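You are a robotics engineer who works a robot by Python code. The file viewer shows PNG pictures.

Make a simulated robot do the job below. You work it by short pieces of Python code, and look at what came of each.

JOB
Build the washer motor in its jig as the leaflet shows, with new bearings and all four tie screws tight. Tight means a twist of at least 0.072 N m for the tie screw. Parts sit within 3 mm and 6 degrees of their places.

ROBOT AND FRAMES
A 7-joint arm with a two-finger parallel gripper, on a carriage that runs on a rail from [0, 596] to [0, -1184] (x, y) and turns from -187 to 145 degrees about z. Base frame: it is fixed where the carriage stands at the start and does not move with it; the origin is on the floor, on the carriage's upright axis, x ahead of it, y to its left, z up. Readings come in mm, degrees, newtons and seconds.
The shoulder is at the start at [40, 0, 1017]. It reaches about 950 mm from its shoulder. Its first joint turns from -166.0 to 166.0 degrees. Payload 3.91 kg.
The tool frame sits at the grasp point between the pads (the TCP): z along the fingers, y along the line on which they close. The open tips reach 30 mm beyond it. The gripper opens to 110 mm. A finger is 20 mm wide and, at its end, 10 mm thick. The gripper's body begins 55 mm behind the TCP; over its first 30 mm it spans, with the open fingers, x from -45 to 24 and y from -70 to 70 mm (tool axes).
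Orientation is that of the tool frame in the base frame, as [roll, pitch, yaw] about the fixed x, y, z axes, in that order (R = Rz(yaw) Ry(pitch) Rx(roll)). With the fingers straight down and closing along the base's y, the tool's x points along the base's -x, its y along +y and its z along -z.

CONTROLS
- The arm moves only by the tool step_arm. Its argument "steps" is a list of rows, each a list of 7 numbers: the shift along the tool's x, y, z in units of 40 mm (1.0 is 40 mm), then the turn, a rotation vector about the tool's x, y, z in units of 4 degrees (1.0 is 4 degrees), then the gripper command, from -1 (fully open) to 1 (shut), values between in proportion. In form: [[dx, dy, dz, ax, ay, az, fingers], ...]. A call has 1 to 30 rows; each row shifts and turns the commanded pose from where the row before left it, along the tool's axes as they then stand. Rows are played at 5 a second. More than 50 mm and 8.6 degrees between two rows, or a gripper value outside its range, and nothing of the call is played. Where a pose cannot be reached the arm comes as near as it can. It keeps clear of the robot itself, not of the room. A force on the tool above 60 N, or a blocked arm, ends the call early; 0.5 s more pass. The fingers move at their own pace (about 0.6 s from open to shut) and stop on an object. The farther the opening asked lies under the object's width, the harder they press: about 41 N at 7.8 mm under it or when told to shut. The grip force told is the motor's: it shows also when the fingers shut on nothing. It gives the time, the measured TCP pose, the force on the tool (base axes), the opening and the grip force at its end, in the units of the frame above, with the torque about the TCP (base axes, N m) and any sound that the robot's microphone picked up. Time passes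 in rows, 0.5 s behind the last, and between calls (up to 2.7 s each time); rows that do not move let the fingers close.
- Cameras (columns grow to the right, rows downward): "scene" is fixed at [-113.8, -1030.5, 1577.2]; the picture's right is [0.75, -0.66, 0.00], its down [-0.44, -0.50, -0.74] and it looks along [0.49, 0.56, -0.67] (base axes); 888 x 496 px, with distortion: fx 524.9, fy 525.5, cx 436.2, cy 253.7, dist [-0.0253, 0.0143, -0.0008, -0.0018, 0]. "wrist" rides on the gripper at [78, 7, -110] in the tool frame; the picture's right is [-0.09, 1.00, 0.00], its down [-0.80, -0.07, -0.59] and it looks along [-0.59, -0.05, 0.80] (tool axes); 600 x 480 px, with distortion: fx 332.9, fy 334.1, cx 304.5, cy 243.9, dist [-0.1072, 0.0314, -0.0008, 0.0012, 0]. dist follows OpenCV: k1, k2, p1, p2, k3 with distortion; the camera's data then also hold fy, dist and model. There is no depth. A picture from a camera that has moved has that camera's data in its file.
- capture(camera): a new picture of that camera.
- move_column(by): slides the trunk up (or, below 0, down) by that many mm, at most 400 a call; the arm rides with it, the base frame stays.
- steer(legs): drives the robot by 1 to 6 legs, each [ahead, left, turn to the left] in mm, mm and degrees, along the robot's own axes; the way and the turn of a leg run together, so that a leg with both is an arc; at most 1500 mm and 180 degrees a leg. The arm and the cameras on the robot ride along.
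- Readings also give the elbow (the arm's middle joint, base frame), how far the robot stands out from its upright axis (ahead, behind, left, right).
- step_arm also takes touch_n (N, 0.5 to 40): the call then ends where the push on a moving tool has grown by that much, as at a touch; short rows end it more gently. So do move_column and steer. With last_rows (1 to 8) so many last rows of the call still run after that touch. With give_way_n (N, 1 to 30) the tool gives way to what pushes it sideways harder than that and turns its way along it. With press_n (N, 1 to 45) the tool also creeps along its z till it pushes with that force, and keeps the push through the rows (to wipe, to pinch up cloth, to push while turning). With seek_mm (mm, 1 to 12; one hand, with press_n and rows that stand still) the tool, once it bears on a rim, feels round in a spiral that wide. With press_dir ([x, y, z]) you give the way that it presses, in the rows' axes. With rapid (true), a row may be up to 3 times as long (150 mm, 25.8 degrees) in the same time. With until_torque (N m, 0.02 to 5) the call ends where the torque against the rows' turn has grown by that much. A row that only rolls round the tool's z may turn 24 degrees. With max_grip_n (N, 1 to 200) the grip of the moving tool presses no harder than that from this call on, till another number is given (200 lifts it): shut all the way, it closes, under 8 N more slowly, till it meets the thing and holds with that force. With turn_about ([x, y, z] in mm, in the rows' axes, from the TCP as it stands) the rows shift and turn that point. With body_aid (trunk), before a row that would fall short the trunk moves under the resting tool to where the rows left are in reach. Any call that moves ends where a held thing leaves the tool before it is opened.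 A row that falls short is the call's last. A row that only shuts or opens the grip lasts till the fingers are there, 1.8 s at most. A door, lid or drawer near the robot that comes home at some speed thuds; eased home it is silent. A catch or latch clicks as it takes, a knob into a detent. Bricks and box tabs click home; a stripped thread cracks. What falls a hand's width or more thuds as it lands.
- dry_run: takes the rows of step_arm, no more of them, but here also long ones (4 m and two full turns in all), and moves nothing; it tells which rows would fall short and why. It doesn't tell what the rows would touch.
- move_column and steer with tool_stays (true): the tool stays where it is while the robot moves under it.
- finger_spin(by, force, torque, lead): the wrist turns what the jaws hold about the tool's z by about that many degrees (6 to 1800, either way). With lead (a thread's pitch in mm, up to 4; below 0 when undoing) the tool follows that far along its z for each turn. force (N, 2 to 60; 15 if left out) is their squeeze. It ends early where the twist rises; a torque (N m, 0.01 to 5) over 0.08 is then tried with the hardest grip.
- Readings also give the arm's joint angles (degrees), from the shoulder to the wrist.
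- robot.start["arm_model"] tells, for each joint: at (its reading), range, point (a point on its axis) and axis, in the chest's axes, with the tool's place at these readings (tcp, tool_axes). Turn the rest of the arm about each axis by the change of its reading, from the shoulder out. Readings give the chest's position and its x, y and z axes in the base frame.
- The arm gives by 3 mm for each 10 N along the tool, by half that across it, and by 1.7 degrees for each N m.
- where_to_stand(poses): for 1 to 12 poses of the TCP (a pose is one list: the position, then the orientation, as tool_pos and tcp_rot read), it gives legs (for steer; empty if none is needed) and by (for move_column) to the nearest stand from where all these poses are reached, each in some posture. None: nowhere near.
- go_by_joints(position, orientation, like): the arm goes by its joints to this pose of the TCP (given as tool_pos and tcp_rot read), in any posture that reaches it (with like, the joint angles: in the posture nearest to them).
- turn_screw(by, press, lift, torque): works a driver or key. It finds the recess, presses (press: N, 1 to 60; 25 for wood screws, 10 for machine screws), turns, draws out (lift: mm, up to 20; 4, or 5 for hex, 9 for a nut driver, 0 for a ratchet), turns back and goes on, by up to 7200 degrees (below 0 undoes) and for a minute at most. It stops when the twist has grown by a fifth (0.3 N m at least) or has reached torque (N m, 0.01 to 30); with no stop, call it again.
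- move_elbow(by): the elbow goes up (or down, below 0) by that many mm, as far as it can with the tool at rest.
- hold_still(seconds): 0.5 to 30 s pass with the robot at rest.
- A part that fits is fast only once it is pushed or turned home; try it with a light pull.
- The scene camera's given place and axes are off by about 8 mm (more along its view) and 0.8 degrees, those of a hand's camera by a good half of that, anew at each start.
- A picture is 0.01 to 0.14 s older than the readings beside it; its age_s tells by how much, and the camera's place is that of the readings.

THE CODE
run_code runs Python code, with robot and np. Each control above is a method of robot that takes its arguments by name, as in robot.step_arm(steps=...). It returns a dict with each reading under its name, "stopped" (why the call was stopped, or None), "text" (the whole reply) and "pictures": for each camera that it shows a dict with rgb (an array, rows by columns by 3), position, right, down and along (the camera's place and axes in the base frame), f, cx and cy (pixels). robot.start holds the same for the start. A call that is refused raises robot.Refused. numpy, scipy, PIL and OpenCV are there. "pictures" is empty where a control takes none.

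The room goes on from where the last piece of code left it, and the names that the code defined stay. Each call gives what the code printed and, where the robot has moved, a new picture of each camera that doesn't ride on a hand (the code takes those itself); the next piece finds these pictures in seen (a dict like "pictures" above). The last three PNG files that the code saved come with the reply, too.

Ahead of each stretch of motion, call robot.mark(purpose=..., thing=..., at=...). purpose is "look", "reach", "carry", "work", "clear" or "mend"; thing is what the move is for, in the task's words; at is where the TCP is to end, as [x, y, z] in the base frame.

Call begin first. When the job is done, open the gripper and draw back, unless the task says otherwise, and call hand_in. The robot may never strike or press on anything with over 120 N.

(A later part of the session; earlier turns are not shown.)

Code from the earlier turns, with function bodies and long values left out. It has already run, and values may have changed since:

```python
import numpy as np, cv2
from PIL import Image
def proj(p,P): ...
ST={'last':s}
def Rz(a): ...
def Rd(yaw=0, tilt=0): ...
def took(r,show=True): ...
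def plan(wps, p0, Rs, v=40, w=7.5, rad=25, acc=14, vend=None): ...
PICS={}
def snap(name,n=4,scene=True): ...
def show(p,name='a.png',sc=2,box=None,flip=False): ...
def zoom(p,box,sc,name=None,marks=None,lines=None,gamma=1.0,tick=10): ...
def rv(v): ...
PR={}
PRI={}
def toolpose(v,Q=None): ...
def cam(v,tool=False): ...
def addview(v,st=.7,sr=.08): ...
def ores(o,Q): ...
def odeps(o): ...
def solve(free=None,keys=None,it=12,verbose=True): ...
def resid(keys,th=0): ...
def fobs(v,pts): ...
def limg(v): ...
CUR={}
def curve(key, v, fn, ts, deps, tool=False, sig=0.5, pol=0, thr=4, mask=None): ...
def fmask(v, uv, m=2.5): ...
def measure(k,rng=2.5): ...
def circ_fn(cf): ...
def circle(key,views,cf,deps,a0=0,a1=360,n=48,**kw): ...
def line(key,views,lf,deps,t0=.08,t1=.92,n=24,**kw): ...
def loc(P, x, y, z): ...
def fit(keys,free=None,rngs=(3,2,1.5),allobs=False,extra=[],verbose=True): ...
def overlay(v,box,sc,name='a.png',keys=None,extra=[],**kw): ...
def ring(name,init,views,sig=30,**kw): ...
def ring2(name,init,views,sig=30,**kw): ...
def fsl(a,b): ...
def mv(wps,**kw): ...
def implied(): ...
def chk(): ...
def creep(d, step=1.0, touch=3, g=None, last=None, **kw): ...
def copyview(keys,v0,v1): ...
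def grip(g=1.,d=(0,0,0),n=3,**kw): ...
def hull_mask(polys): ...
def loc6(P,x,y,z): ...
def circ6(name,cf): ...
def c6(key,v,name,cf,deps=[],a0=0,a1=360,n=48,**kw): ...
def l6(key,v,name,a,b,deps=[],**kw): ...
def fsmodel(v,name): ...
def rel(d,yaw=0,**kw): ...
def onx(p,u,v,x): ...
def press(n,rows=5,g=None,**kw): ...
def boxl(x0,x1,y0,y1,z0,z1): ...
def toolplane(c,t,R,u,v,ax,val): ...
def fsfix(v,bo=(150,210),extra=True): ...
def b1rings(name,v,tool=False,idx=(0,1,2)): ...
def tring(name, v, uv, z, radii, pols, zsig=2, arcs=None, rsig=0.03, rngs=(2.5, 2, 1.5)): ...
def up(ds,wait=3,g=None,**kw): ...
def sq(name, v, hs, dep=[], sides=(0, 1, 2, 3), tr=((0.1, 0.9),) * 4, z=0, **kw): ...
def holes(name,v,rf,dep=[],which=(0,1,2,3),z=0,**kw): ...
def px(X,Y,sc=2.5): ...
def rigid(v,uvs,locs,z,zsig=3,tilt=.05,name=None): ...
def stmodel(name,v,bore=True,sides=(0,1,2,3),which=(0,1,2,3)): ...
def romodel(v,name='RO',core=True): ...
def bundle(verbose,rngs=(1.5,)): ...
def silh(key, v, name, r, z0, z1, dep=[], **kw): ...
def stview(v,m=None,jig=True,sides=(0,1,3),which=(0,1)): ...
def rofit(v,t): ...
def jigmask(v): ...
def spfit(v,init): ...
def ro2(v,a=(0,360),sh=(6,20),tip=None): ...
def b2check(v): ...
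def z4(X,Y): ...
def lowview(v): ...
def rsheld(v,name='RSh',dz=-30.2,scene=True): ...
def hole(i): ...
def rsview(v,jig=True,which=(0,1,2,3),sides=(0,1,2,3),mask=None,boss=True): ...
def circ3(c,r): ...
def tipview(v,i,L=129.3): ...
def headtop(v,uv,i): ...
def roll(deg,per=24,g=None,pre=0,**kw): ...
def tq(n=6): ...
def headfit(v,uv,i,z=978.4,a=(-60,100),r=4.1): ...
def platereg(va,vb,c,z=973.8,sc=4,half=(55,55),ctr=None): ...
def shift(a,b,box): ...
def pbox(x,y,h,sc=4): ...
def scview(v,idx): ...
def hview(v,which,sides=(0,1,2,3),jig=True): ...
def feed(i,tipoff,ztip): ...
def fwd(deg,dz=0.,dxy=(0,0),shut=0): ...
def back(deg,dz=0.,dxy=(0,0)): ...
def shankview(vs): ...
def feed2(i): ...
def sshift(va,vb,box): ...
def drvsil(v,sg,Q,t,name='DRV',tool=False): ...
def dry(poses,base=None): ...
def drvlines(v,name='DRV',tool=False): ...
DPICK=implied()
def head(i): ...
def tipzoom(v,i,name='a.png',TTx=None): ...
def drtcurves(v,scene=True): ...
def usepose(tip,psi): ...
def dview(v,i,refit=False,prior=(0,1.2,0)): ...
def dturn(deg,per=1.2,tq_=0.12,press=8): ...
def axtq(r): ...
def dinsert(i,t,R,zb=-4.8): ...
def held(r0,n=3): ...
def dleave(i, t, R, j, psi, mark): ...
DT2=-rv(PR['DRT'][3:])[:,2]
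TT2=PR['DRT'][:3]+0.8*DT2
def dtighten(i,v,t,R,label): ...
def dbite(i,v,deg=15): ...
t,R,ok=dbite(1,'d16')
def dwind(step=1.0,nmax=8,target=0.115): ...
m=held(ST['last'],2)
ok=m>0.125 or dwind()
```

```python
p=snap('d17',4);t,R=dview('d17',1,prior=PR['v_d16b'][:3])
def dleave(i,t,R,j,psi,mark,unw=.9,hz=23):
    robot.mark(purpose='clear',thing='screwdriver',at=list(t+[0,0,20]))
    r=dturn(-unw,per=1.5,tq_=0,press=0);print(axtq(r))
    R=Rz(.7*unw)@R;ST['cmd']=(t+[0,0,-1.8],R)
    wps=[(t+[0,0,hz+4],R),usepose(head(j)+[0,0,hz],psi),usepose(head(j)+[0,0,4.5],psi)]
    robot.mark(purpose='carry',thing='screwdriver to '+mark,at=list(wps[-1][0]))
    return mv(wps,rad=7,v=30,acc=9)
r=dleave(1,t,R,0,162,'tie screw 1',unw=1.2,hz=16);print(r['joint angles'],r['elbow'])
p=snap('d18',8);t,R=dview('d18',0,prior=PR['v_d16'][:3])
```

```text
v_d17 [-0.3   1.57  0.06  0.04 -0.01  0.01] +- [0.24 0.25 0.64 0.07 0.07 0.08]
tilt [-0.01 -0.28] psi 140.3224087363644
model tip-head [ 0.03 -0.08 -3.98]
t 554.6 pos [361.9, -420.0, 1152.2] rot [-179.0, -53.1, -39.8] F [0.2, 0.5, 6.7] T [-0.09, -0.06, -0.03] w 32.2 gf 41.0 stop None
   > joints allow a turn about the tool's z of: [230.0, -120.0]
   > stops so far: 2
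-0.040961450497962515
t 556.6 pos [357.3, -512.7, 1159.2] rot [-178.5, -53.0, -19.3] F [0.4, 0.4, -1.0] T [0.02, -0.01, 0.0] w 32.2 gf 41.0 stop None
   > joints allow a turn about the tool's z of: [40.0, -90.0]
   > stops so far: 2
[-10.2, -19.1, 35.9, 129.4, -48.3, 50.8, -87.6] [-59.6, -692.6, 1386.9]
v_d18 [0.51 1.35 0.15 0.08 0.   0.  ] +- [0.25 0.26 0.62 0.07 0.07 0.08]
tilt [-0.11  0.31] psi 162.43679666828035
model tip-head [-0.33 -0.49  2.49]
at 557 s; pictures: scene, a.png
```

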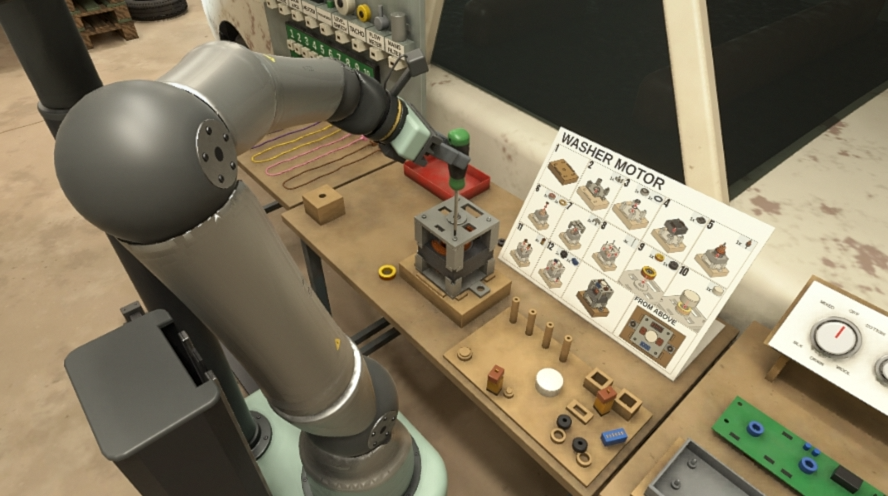

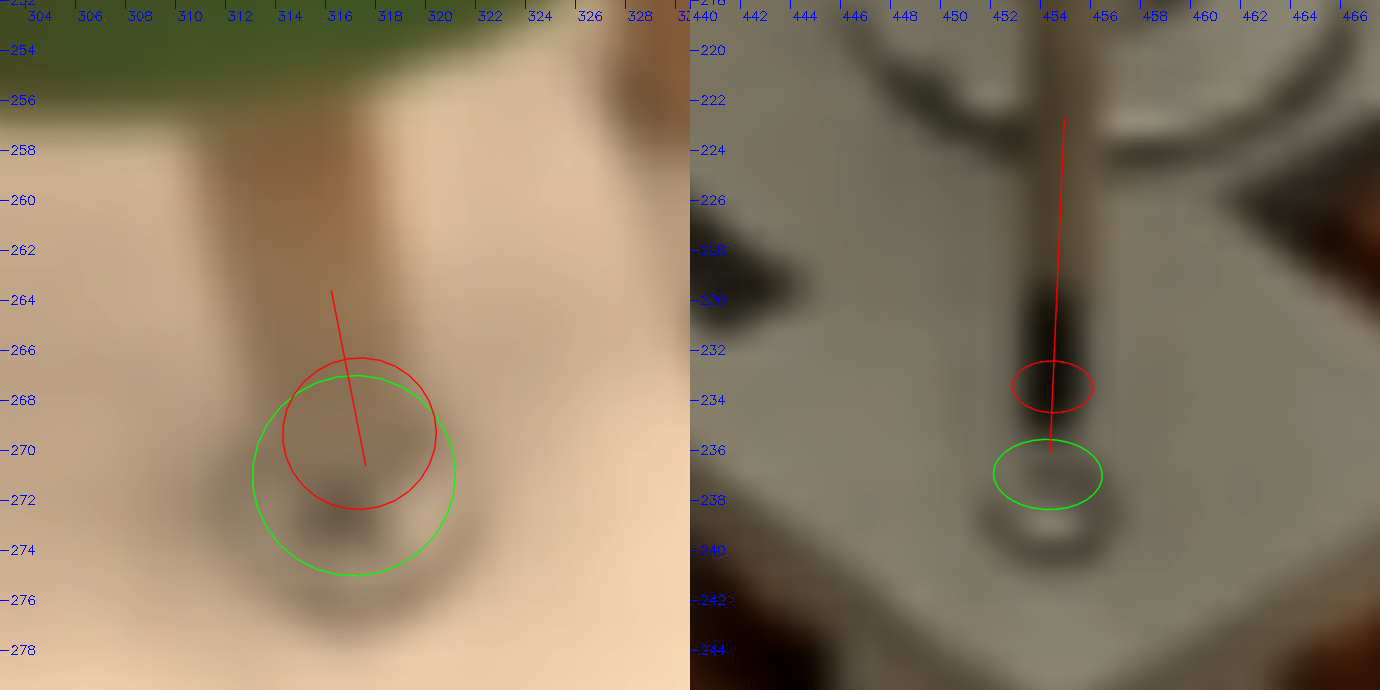

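```python
def dwind(step=0.6,nmax=6,target=0.115):
    for k in range(nmax):
        r=dturn(step,per=0.6,tq_=0.25,press=0)
        if axtq(r)>0.07:
            m=held(r,2)
            if m>target: return True
        if r['stopped']: return False
    return False
def dscrew(i,v,t,R,label,deg=18):
    robot.mark(purpose='work',thing=label,at=list(t+[0,0,-7]))
    r=dinsert(i,t,R,zb=-4.3)
    p=snap(v+'a',4);t,R=dview(v+'a',i,prior=PR['v_'+v][:3])
    off=t+R@TT2-head(i)
    if not(off[2]<-1.2 and np.hypot(*off[:2])<1.1): print('not seated');return t,R,False
    r=dturn(deg,per=.6,tq_=0.10);print(axtq(r));ok=False
    if r['stopped'] and 'torque' in r['stopped']:
        r=took(robot.step_arm(steps=[[0,0,0,0,0,0,1.0]]*4,press_n=8,press_dir=list(map(float,DT2))))
        ok=dwind()
    p=snap(v+'b',4);t,R=dview(v+'b',i,prior=PR['v_'+v][:3]);return t,R,ok
t,R,ok=dscrew(0,'d18',t,R,'tie screw 1');print(ok)
```

```text
t 557.1 pos [358.6, -512.3, 1159.8] rot [-178.5, -53.0, -19.3] F [-0.2, 0.6, -0.8] T [0.01, 0.04, -0.02] w 32.2 gf 41.3 stop None
   > joints allow a turn about the tool's z of: [40.0, -90.0]
   > stops so far: 2
t 558.9 pos [359.3, -512.2, 1154.4] rot [-178.7, -53.2, -19.2] F [0.5, -0.6, -0.9] T [-0.09, -0.08, -0.01] w 32.2 gf 40.9 stop stopped in row 5: the force on the tool changed by as much as was asked; the commanded pose now lies on the row's line, as far along as the tool got
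   > joints allow a turn about the tool's z of: [50.0, -90.0]
   > stops so far: 2
   > stopped in row 5: the force on the tool changed by as much as was asked; the commanded pose now lies on the row's line, as far along as the tool got
t 559.8 pos [359.1, -512.7, 1154.4] rot [-178.5, -53.0, -19.4] F [-2.6, -0.5, 9.3] T [-0.18, 0.33, -0.02] w 32.2 gf 41.2 stop None
   > mean force: [-0.38, -0.68, 6.07]
   > joints allow a turn about the tool's z of: [50.0, -90.0]
   > stops so far: 2
v_d18a [ 0.24  0.42  0.24  0.03  0.   -0.  ] +- [0.25 0.26 0.62 0.07 0.07 0.08]
tilt [0.03 0.3 ] psi 162.54486595159003
model tip-head [ 0.27 -0.18 -3.37]
t 566.2 pos [359.1, -505.9, 1153.7] rot [-178.5, -53.1, -37.3] F [-0.7, 0.4, 4.6] T [-0.11, 0.02, -0.01] w 32.2 gf 40.7 stop None
   > joints allow a turn about the tool's z of: [220.0, -100.0]
   > stops so far: 2
-0.010057655906258725
v_d18b [ 0.46  0.83  0.15  0.   -0.05  0.  ] +- [0.26 0.27 0.63 0.07 0.07 0.08]
tilt [0.14 0.11] psi 144.35131532539768
model tip-head [-0.78 -0.15 -3.81]
False
at 566 s; pictures: scene, a.png
```

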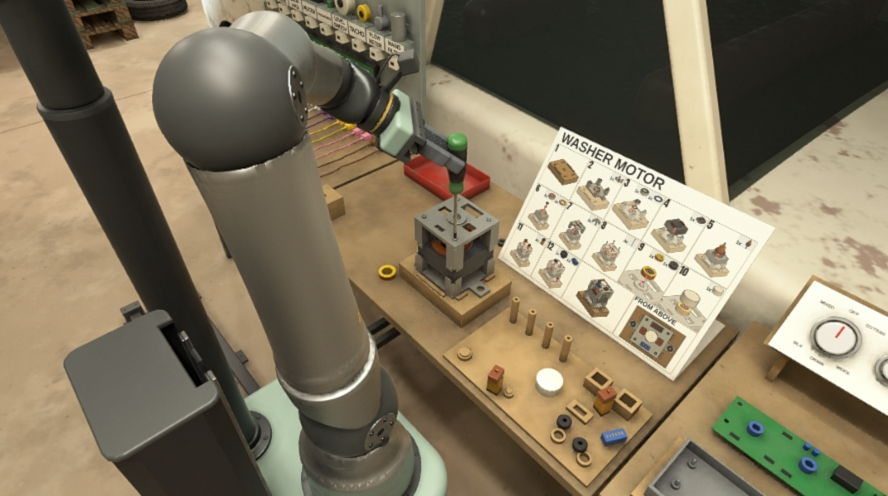

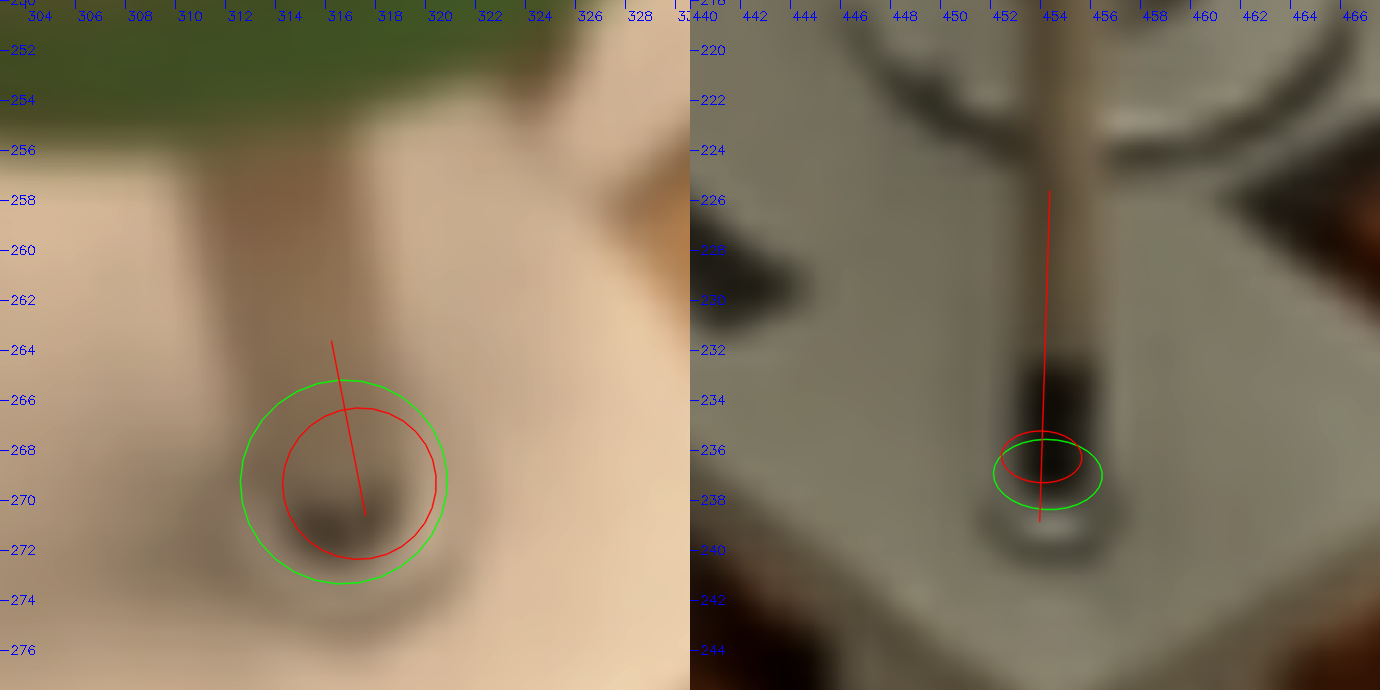

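```python
def dmore(i,v,v0,deg=18):
    r=dturn(deg,per=.6,tq_=0.10);print(axtq(r),r['joint angles']);ok=False
    if r['stopped'] and 'torque' in r['stopped']:
        r=took(robot.step_arm(steps=[[0,0,0,0,0,0,1.0]]*4,press_n=8,press_dir=list(map(float,DT2))))
        ok=dwind()
    p=snap(v,4);t,R=dview(v,i,prior=PR['v_'+v0][:3]);return t,R,ok
t,R,ok=dmore(0,'d19','d18b');print(ok)
```

```text
t 568.5 pos [360.6, -503.2, 1153.2] rot [-179.4, -53.1, -40.6] F [-0.2, 0.4, -0.1] T [-0.13, 0.06, 0.07] w 32.0 gf 41.0 stop stopped in row 9: the torque grew by the amount asked; the commanded pose is now the measured one
   > joints allow a turn about the tool's z of: [240.0, -100.0]
   > stops so far: 2
   > stopped in row 9: the torque grew by the amount asked; the commanded pose is now the measured one
0.06601587878441731 [-6.4, -4.5, 47.8, 119.6, -51.5, 76.5, -66.5]
t 569.4 pos [360.3, -503.8, 1152.2] rot [-179.2, -53.5, -41.0] F [-0.6, 0.1, 8.9] T [-0.16, -0.05, 0.06] w 32.0 gf 41.2 stop None
   > mean force: [-0.62, -0.25, 6.0]
   > joints allow a turn about the tool's z of: [240.0, -100.0]
   > stops so far: 2
t 570.1 pos [361.5, -501.9, 1153.0] rot [-179.4, -53.4, -40.8] F [-1.2, -0.9, 7.5] T [-0.18, 0.02, 0.11] w 32.0 gf 40.8 stop None
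   > joints allow a turn about the tool's z of: [240.0, -100.0]
   > stops so far: 2
   held [0.14 0.17 0.2 ] mean 0.168 F [-0.8 -0.6  8.1] psi 139.8 z 1153.1
v_d19 [ 0.83  0.8   0.03  0.02 -0.04  0.  ] +- [0.26 0.28 0.63 0.07 0.07 0.08]
tilt [-0.02 -0.44] psi 139.73329724469212
model tip-head [-0.92 -0.31 -4.25]
True
at 571 s; pictures: scene, a.png
```

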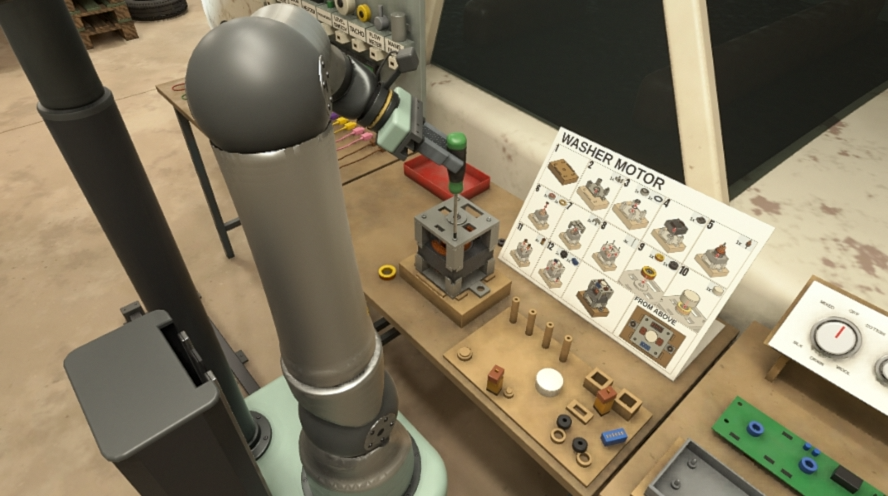

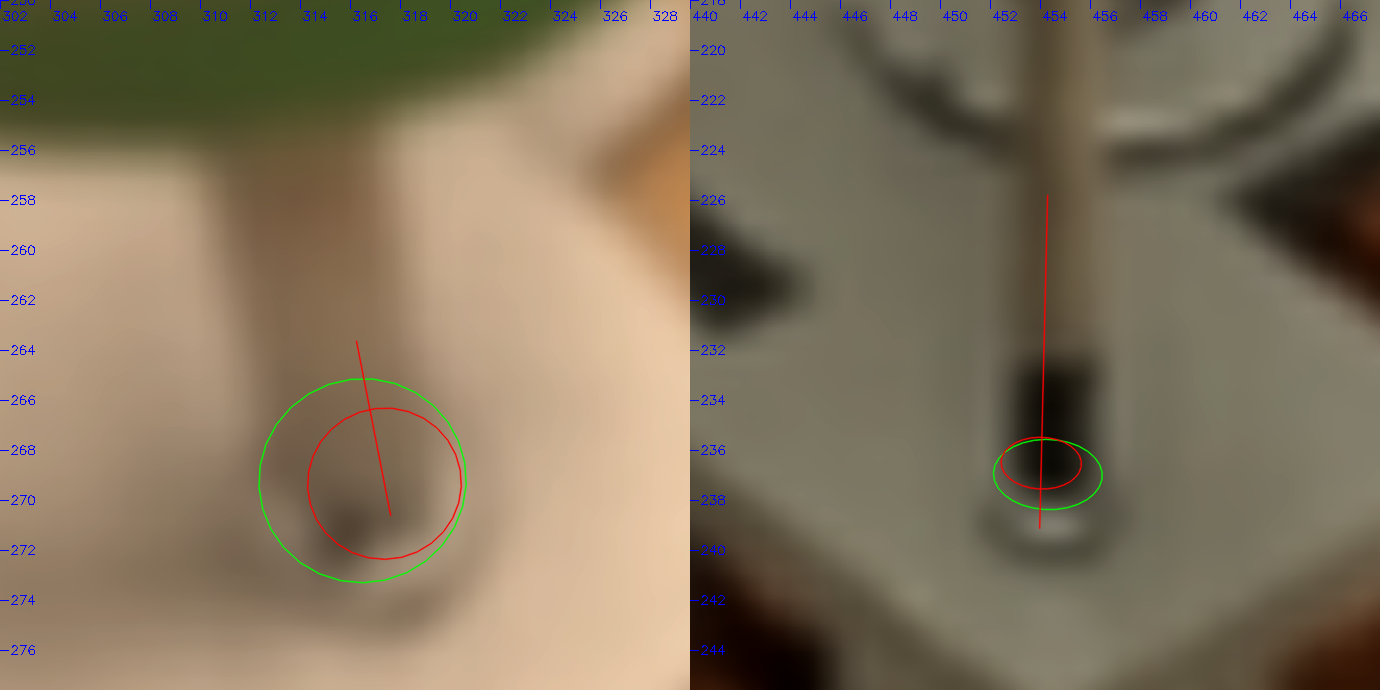

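```python
r=dleave(0,t,R,2,133,'tie screw 2',unw=1.0,hz=23);print(r['joint angles'],r['elbow'])
p=snap('d20',8)
PRI['DRT']=(PR['DRT'].copy(),np.array([.7,.7,.7,.4,.4,.4]))
t,R=dview('d20',2,refit=True,prior=PR['v_d16'][:3])
DT2=-rv(PR['DRT'][3:])[:,2];TT2=PR['DRT'][:3]+0.8*DT2;print(TT2,DT2);tipzoom('d20',2,TTx=TT2)
```

```text
t 571.8 pos [359.7, -504.3, 1152.8] rot [-178.7, -53.4, -40.9] F [-0.8, 0.0, 7.7] T [-0.11, -0.04, 0.02] w 32.0 gf 40.9 stop None
   > joints allow a turn about the tool's z of: [240.0, -100.0]
   > stops so far: 2
0.029943478441339558
t 574.0 pos [447.2, -418.8, 1160.1] rot [-178.6, -52.9, -48.4] F [-0.4, 0.9, -0.7] T [-0.03, -0.02, -0.01] w 32.0 gf 40.6 stop None
   > joints allow a turn about the tool's z of: [230.0, -110.0]
   > stops so far: 2
[-16.4, 21.8, 47.3, 94.3, -63.9, 96.6, -59.5] [191.0, -620.6, 1362.7]
v_d20 [ 0.23  0.12  0.23  0.   -0.01  0.  ] +- [0.35 0.59 0.67 0.08 0.07 0.08]
DRT [-129.24   -0.11  122.92    0.25  126.77   -0.51] +- [0.61 0.19 0.56 0.39 0.19 0.35]
tilt [-0.01  0.21] psi 133.31158917302275
model tip-head [-0.06 -1.93  4.38]
[-129.88   -0.11  123.4 ] [-0.8   0.01  0.6 ]
model tip-head [ 0.22 -1.48  4.58]
at 574 s; pictures: scene, a.png
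```

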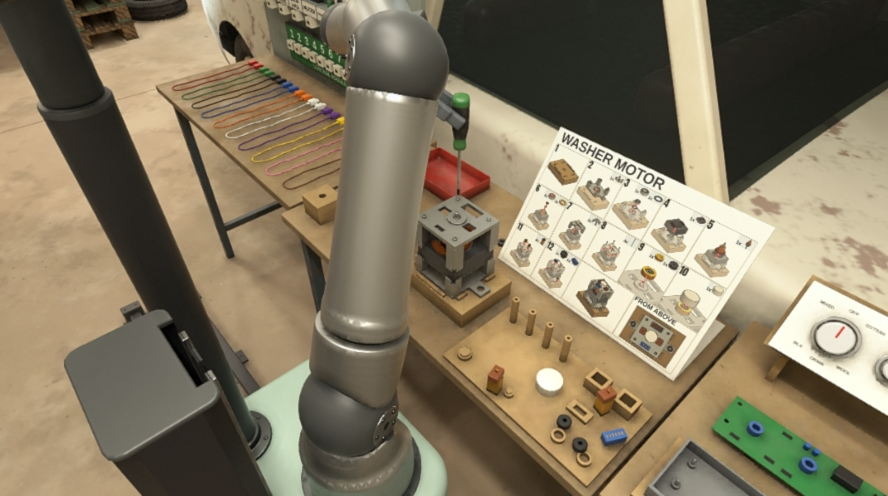

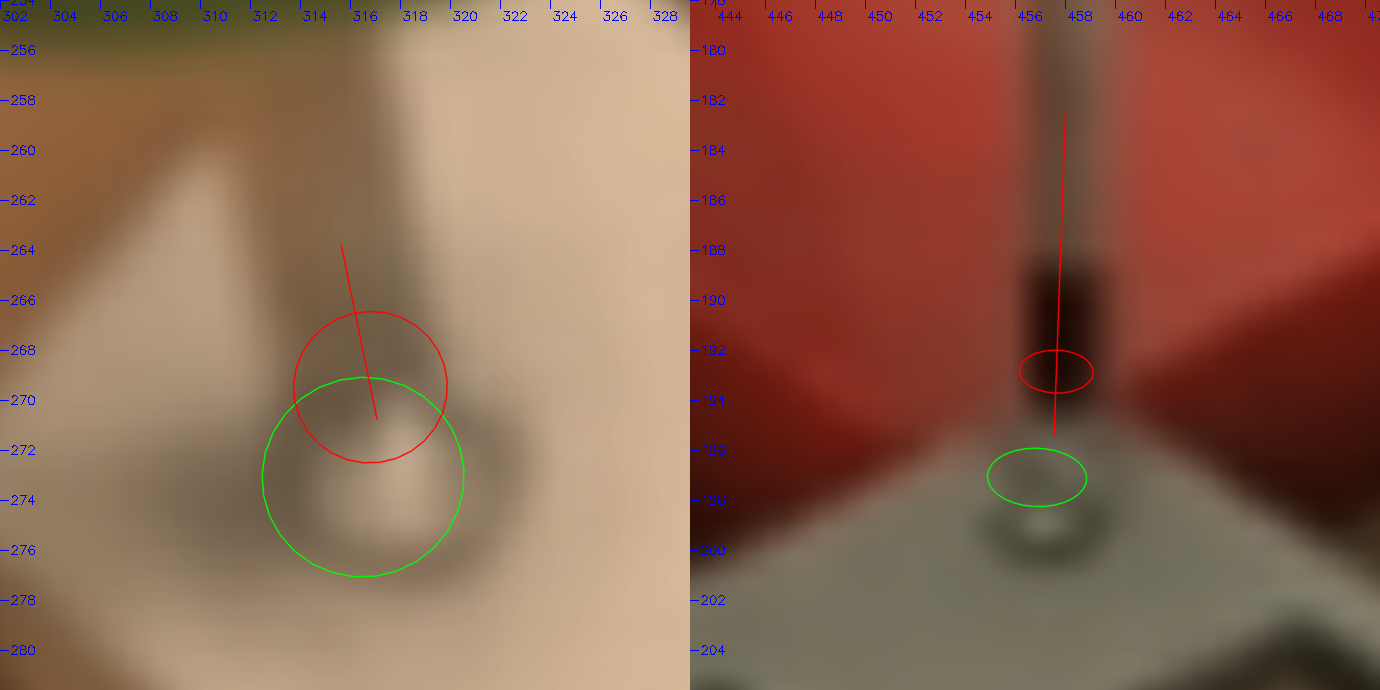

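```python
overlay('d20',(230,150,470,305),6,'a.png')
```

```text
at 574 s; pictures: a.png
```

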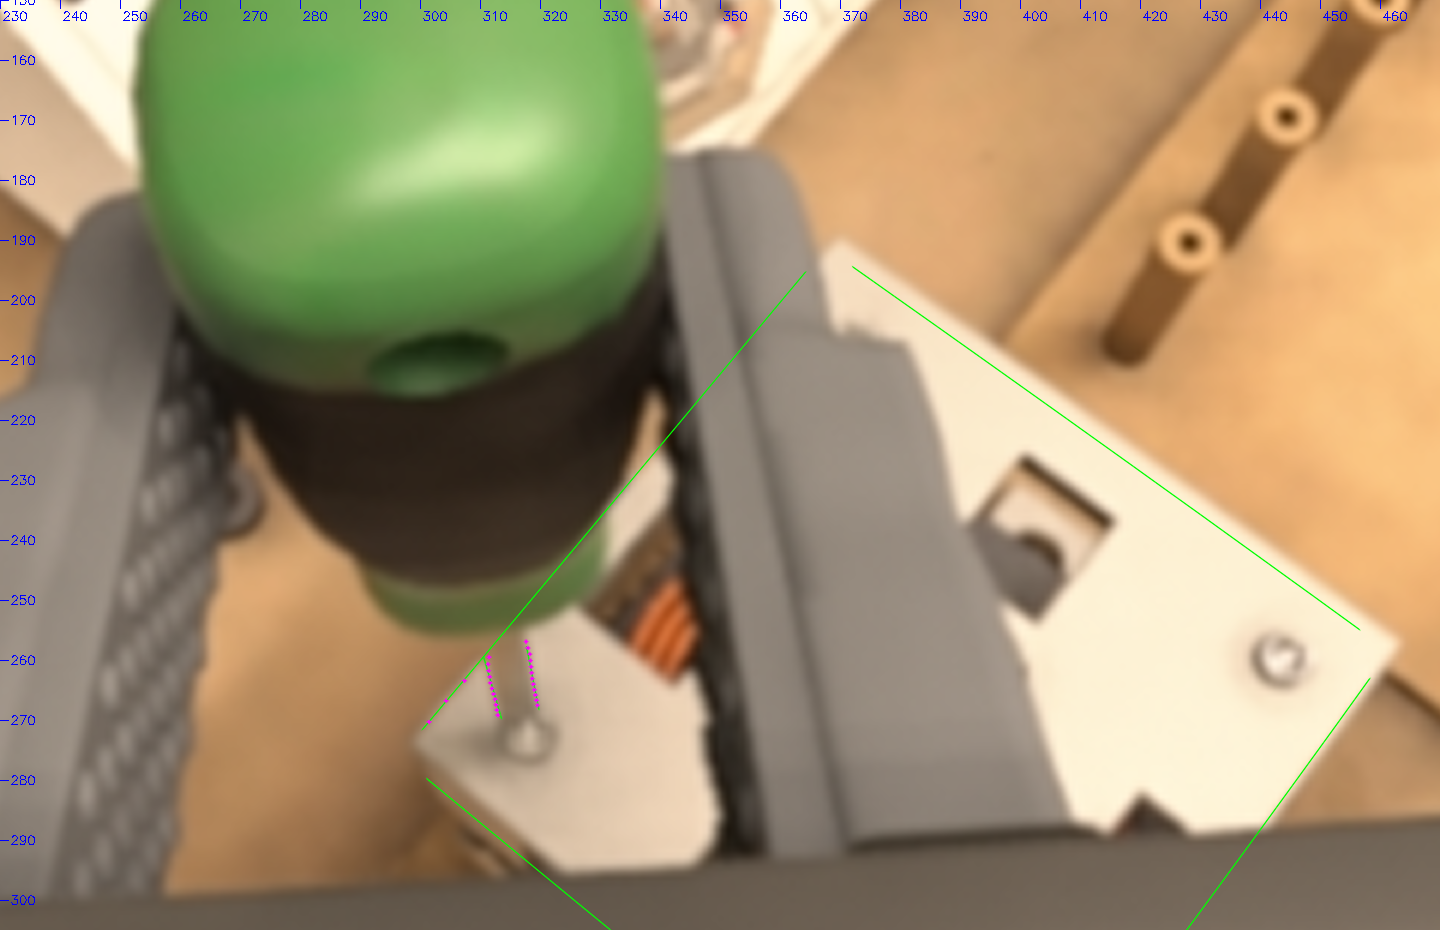

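```python
def dview(v,i,refit=False,prior=(0,1.2,0)):
    addview(v);PR['v_'+v][:3]=prior
    kr=rsview(v,jig=False,which=(),sides=(0,1,2,3))
    for k in kr: CUR[k]['mask']=lambda uv:(((np.abs(uv[:,0]-316)>7)|(uv[:,1]>277))&(uv[:,1]<291)&(uv[:,1]>259)&(uv[:,0]>266)&(uv[:,0]<343))|((uv[:,0]>385+(uv[:,1]-205)*.36)&(uv[:,1]<284))
    fit(kr,free=['v_'+v],rngs=(3.5,2),verbose=False)
    kd=drtcurves(v)
    fit(kd+kr,free=['v_'+v]+(['DRT'] if refit else []),rngs=(2,1.5,1.2))
    t,R=toolpose(v);print('tilt',np.degrees((R@DT2)[:2]),'psi',np.degrees(np.arctan2(*(-R[:2,2])[::-1])))
    tipzoom(v,i,TTx=TT2);return t,R
PRI['DRT']=(PR['DRT'].copy(),np.array([1,1,1,.4,.4,.4]))
t,R=dview('d20',2,refit=True,prior=(0,2,0))
DT2=-rv(PR['DRT'][3:])[:,2];TT2=PR['DRT'][:3]+0.8*DT2;print(TT2,DT2);tipzoom('d20',2,TTx=TT2)
```

```text
v_d20 [ 0.61  2.1  -0.37  0.09 -0.02  0.04] +- [0.3  0.32 0.48 0.07 0.07 0.07]
DRT [-128.35   -0.34  123.49    0.2   126.72   -0.39] +- [0.78 0.18 0.64 0.39 0.19 0.35]
tilt [0.   0.45] psi 133.40609964778236
model tip-head [0.66 0.79 3.97]
[-129.     -0.33  123.97] [-0.8   0.01  0.6 ]
model tip-head [1.48 0.22 4.33]
at 574 s; pictures: a.png
```

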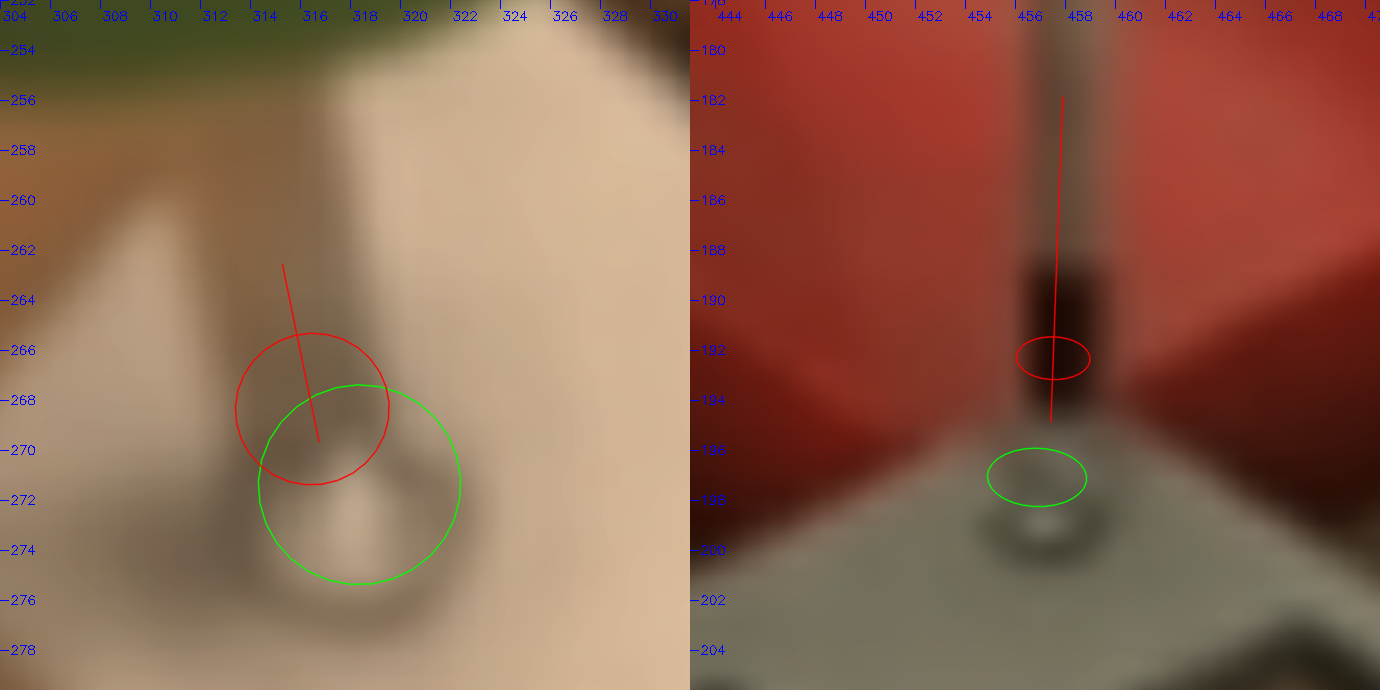

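```python
t,R,ok=dscrew(2,'d20',t,R,'tie screw 2');print(ok,ST['last']['joint angles'])
```

```text
t 574.8 pos [445.5, -419.9, 1158.5] rot [-178.6, -52.9, -48.4] F [0.2, -0.6, -0.6] T [-0.01, 0.03, 0.01] w 32.0 gf 40.6 stop None
   > joints allow a turn about the tool's z of: [230.0, -120.0]
   > stops so far: 2
t 576.7 pos [447.4, -418.1, 1154.0] rot [-178.5, -53.0, -48.3] F [0.4, -0.8, 0.4] T [0.03, -0.05, 0.0] w 32.0 gf 41.0 stop stopped in row 5: the force on the tool changed by as much as was asked; the commanded pose now lies on the row's line, as far along as the tool got
   > joints allow a turn about the tool's z of: [230.0, -120.0]
   > stops so far: 2
   > stopped in row 5: the force on the tool changed by as much as was asked; the commanded pose now lies on the row's line, as far along as the tool got
t 577.6 pos [444.7, -418.8, 1153.7] rot [-178.2, -53.2, -48.7] F [-0.5, 1.5, 7.9] T [-0.07, -0.13, 0.0] w 32.0 gf 40.7 stop None
   > mean force: [-0.1, 0.16, 5.76]
   > joints allow a turn about the tool's z of: [230.0, -120.0]
   > stops so far: 2
v_d20a [-0.06  1.66 -0.06  0.04 -0.01  0.07] +- [0.26 0.27 0.45 0.07 0.07 0.07]
tilt [0.39 0.49] psi 133.55667232747587
model tip-head [ 0.41 -0.04 -2.61]
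t 583.5 pos [451.9, -415.7, 1153.0] rot [-178.8, -53.1, -61.5] F [0.3, 0.4, 0.4] T [0.0, 0.03, 0.04] w 32.0 gf 41.5 stop stopped in row 24: the torque grew by the amount asked; the commanded pose is now the measured one
   > joints allow a turn about the tool's z of: [230.0, -120.0]
   > stops so far: 2
   > stopped in row 24: the torque grew by the amount asked; the commanded pose is now the measured one
0.029547635022356744
t 584.4 pos [449.6, -414.6, 1152.5] rot [-178.5, -53.4, -61.8] F [-0.8, 0.8, 8.4] T [-0.09, -0.07, 0.09] w 32.0 gf 41.0 stop None
   > mean force: [-0.44, -0.03, 5.73]
   > joints allow a turn about the tool's z of: [230.0, -120.0]
   > stops so far: 2
t 585.1 pos [450.0, -415.1, 1154.1] rot [-178.6, -53.2, -62.0] F [-0.4, 0.1, 7.9] T [-0.09, -0.06, 0.15] w 32.0 gf 41.1 stop None
   > joints allow a turn about the tool's z of: [230.0, -120.0]
   > stops so far: 2
   held [0.16 0.16 0.12] mean 0.145 F [-0.3  0.3  7.6] psi 119.7 z 1154.1
v_d20b [ 0.43  2.2   0.02  0.02 -0.07  0.07] +- [0.25 0.26 0.43 0.07 0.07 0.07]
tilt [0.27 0.22] psi 119.68953523213693
model tip-head [ 0.01 -0.28 -3.89]
True [-22.7, 27.8, 41.4, 86.0, -60.8, 106.7, -52.1]
at 586 s; pictures: scene, a.png
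```

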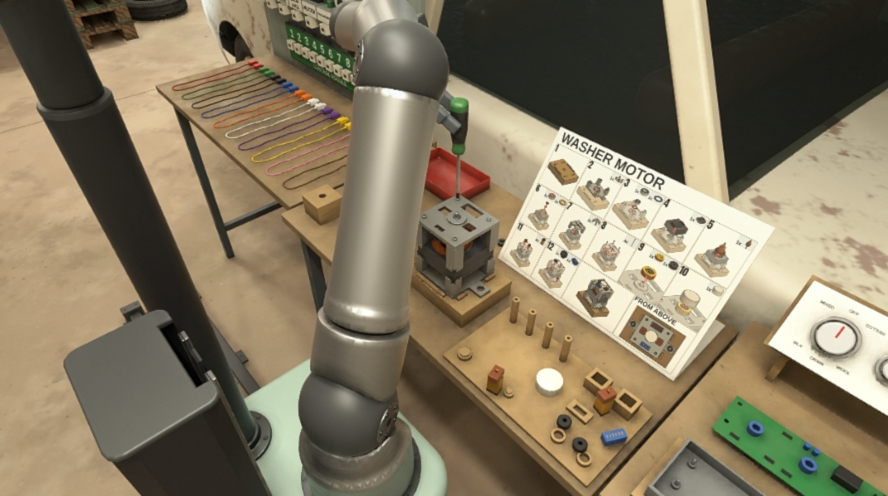

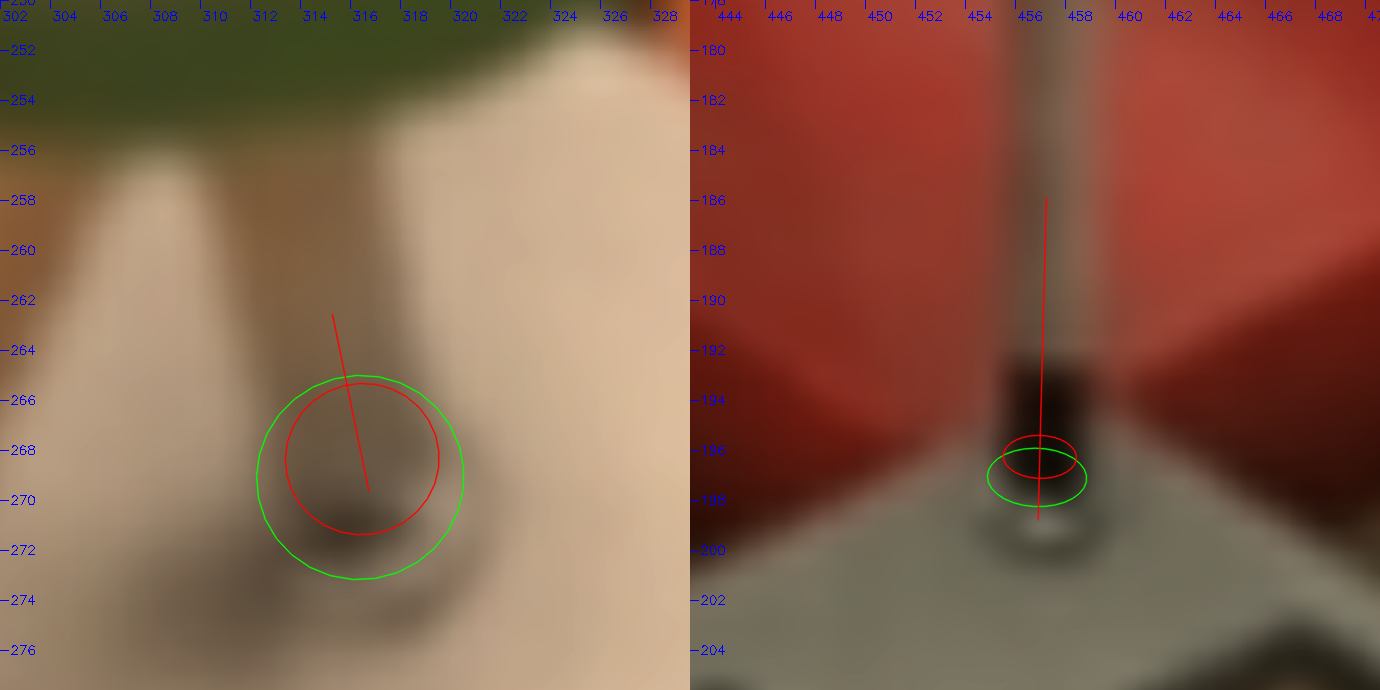

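```python
robot.mark(purpose='clear',thing='screwdriver',at=list(t+[0,0,25]))
r=dturn(-0.9,per=1.5,tq_=0,press=0);print(axtq(r))
R=Rz(.6)@R;ST['cmd']=(t+[0,0,-1.8],R)
pk,Rk=DPICK
tgt=pk+[-1.5,1.0,9]
wps=[(t+[0,0,34],R),(np.array([460,-570,1195.]),Rd(118,-40)),(np.array([480,-730,1080.]),Rd(104,2)),(tgt+[-4,0,65],Rk),(tgt,Rk)]
poses,tt=plan(wps,*ST['cmd'],40,7.5,[12,30,30,25],14)
print([tuple(np.round(q+Rq@TT2).astype(int)) for q,Rq in poses[::2]])
dry(poses)
```

```text
t 586.6 pos [450.2, -413.7, 1152.2] rot [-179.3, -53.6, -61.0] F [-0.6, -0.3, 7.6] T [-0.09, 0.05, 0.0] w 32.0 gf 41.3 stop None
   > joints allow a turn about the tool's z of: [230.0, -120.0]
   > stops so far: 2
0.015509580662307336
[(np.int64(463), np.int64(-431), np.int64(980)), (np.int64(460), np.int64(-455), np.int64(1009)), (np.int64(455), np.int64(-517), np.int64(1014)), (np.int64(448), np.int64(-558), np.int64(1004)), (np.int64(445), np.int64(-571), np.int64(980)), (np.int64(445), np.int64(-589), np.int64(965)), (np.int64(458), np.int64(-602), np.int64(942)), (np.int64(481), np.int64(-611), np.int64(906)), (np.int64(504), np.int64(-626), np.int64(875)), (np.int64(508), np.int64(-628), np.int64(819))]
every row is in reach
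at 587 s; pictures: scene
```

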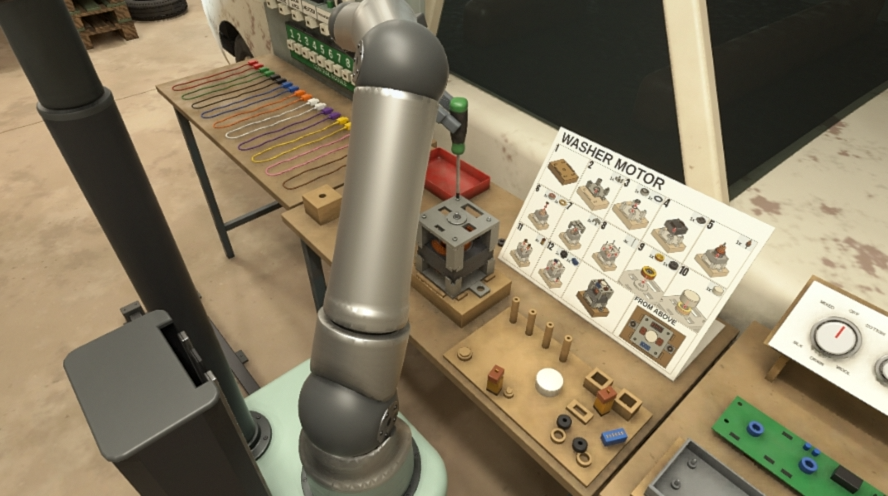

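```python
robot.mark(purpose='carry',thing='screwdriver',at=list(pk+[-1.5,1,0]))
r=mv(wps,rad=[12,30,30,25])
t,R=chk();ST['cmd']=(t,R)
d=pk+[-1.5,1.0,0]-t;print(d)
r=creep([d[0],d[1],d[2]-2.5],step=1.5,touch=2.5)
p=snap('d21',4);show(p,'a.png',2);chk()
```

```text
t 590.8 pos [508.7, -805.9, 843.5] rot [-175.7, 33.4, -86.2] F [-0.7, -0.1, -0.5] T [-0.04, 0.0, 0.0] w 32.0 gf 40.6 stop None
   > joints allow a turn about the tool's z of: [340.0, -100.0]
   > stops so far: 2
  cmd [ 511.02 -804.05  843.41] pic-cmd [-1.17 -0.7  -0.8 ] rot [-0.22  0.12 -0.1 ] read-cmd [-2.32 -1.85  0.09]
[ 1.17  0.7  -8.2 ]
t 592.7 pos [511.3, -805.9, 837.7] rot [-175.6, 33.4, -86.3] F [-0.4, -0.6, -0.8] T [-0.02, -0.02, -0.01] w 32.0 gf 40.8 stop stopped in row 7: the force on the tool changed by as much as was asked; the commanded pose now lies on the row's line, as far along as the tool got
   > joints allow a turn about the tool's z of: [340.0, -100.0]
   > stops so far: 2
   > stopped in row 7: the force on the tool changed by as much as was asked; the commanded pose now lies on the row's line, as far along as the tool got
  cmd [ 509.84 -804.74  842.6 ] pic-cmd [ 0.93  0.56 -6.4 ] rot [-0.04  0.14 -0.07] read-cmd [ 1.46 -1.16 -4.9 ]
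at 593 s; pictures: scene, a.png
```

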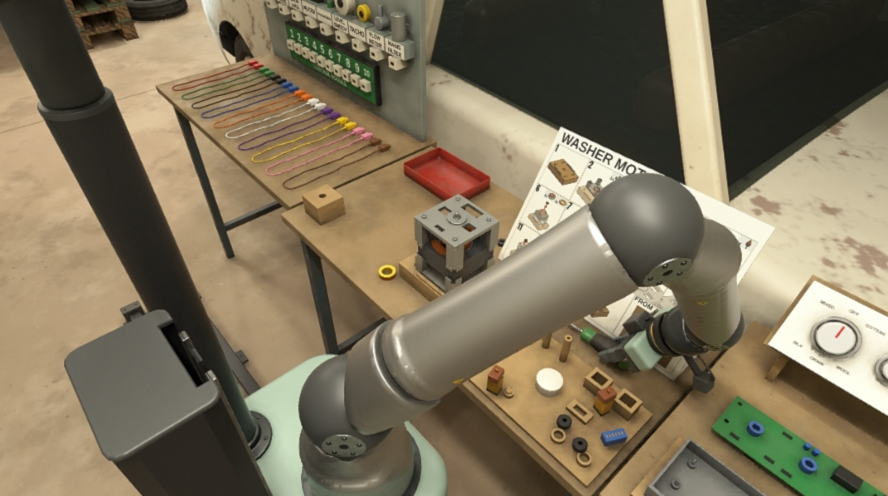

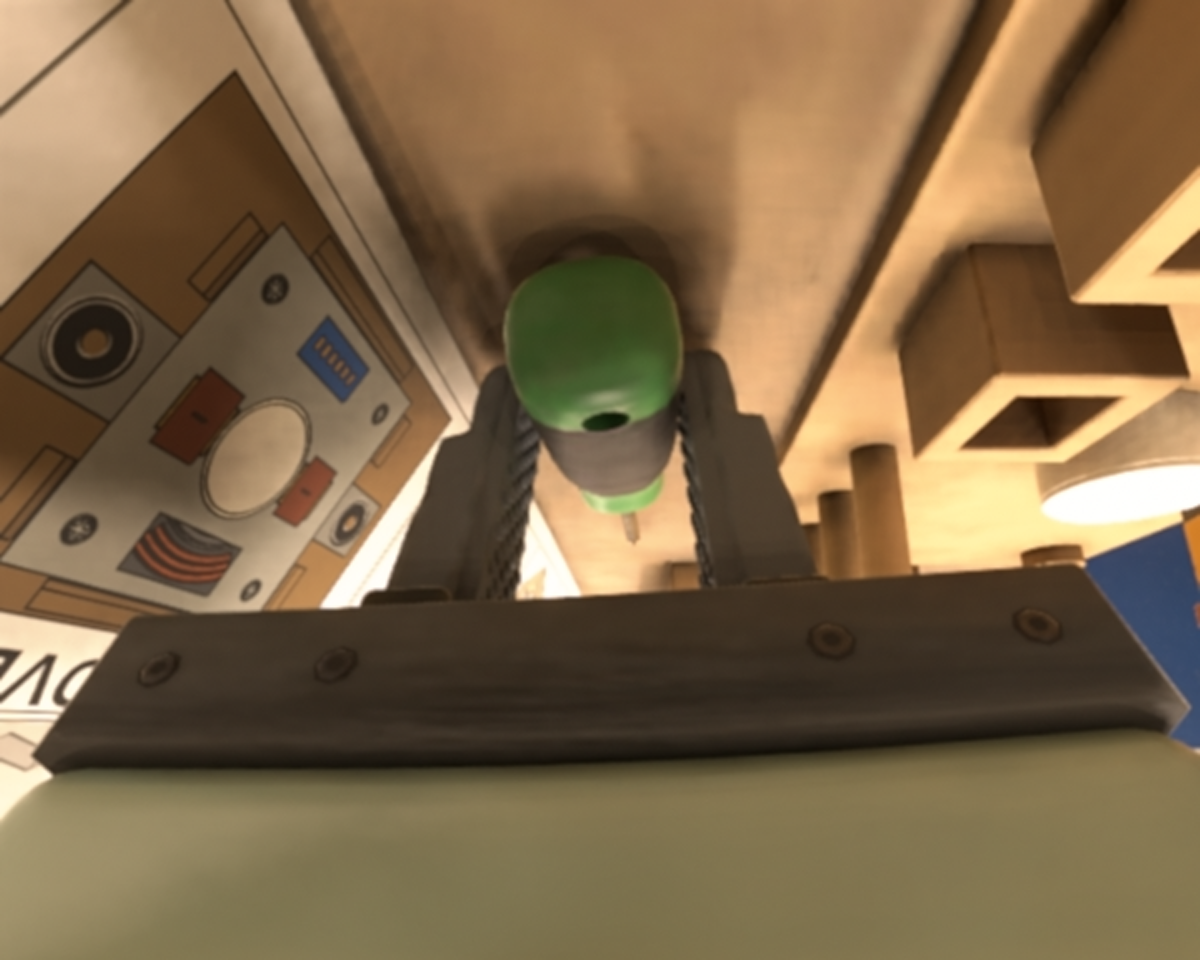

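```python
vs=['s4h','s4h2','s4l','s4i','s2i','s4j']
ims=[]
X0=np.array([590,-447,805.])
for v in vs+['S_d0']:
    c=proj(cam(v),X0)[0];print(v,c)
    ims.append(zoom(PICS[v],(c[0]-22,c[1]-22,c[0]+22,c[1]+22),10,None,tick=5)[:430,:430])
ims.append(np.zeros_like(ims[0]))
Image.fromarray(np.vstack([np.hstack(ims[:4]),np.hstack(ims[4:])])).save('a.png')
print([k for k in PICS if not k.startswith('S_')])
```

```text
s4h [364.98 177.51]
s4h2 [366.48 177.36]
s4l [464.69  11.11]
s4i [375.18 217.08]
s2i [301.5  222.97]
s4j [232.85 -93.3 ]
S_d0 [501.19 241.5 ]
['start', 'leaf', 'jig', 'fs', 'fs2', 'fs3', 'fs4', 'fs5', 'ww', 'ww2', 'ww3', 'ww4', 'ww5', 'b1', 'b1b', 'b1c', 'b1d', 'b1e', 'b1f', 'b1g', 'b1h', 'st', 'st2', 'st3', 'st4', 'st5', 'ro', 'ro2', 'ro3', 'ro4', 'ro5', 'ro6', 'sp', 'sp2', 'sp3', 'sp4', 'sp5', 'sp6', 'sp7', 'b2', 'b2b', 'b2c', 'b2d', 'b2e', 'rs', 'rs2', 'rs3', 'rs4', 'rs5', 's1', 's1g', 's1h', 's1i', 's1j', 't0', 't1', 't2', 't3', 't4', 't5', 's2', 's2g', 's2h', 's2i', 's2j', 's2k', 's3', 's3g', 's3h', 's3h2', 's3i', 's3j', 's3k', 's3k0', 's3k1', 's3k2', 's3k3', 's3k4', 's3k5', 's3k6', 's4', 's4g', 's4h', 's4h2', 's4i', 's4j', 's4k', 's4l', 's4m', 'd0', 'd1', 'd2', 'd3', 'd4', 'd5', 'd6', 'd7', 'd8', 'd9', 'd10', 'd11', 'd12', 'd13', 'd14', 'd15', 'd16', 'd16a', 'd16b', 'd17', 'd18', 'd18a', 'd18b', 'd19', 'd20', 'd20a', 'd20b', 'd21']
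at 593 s; pictures: a.png
```

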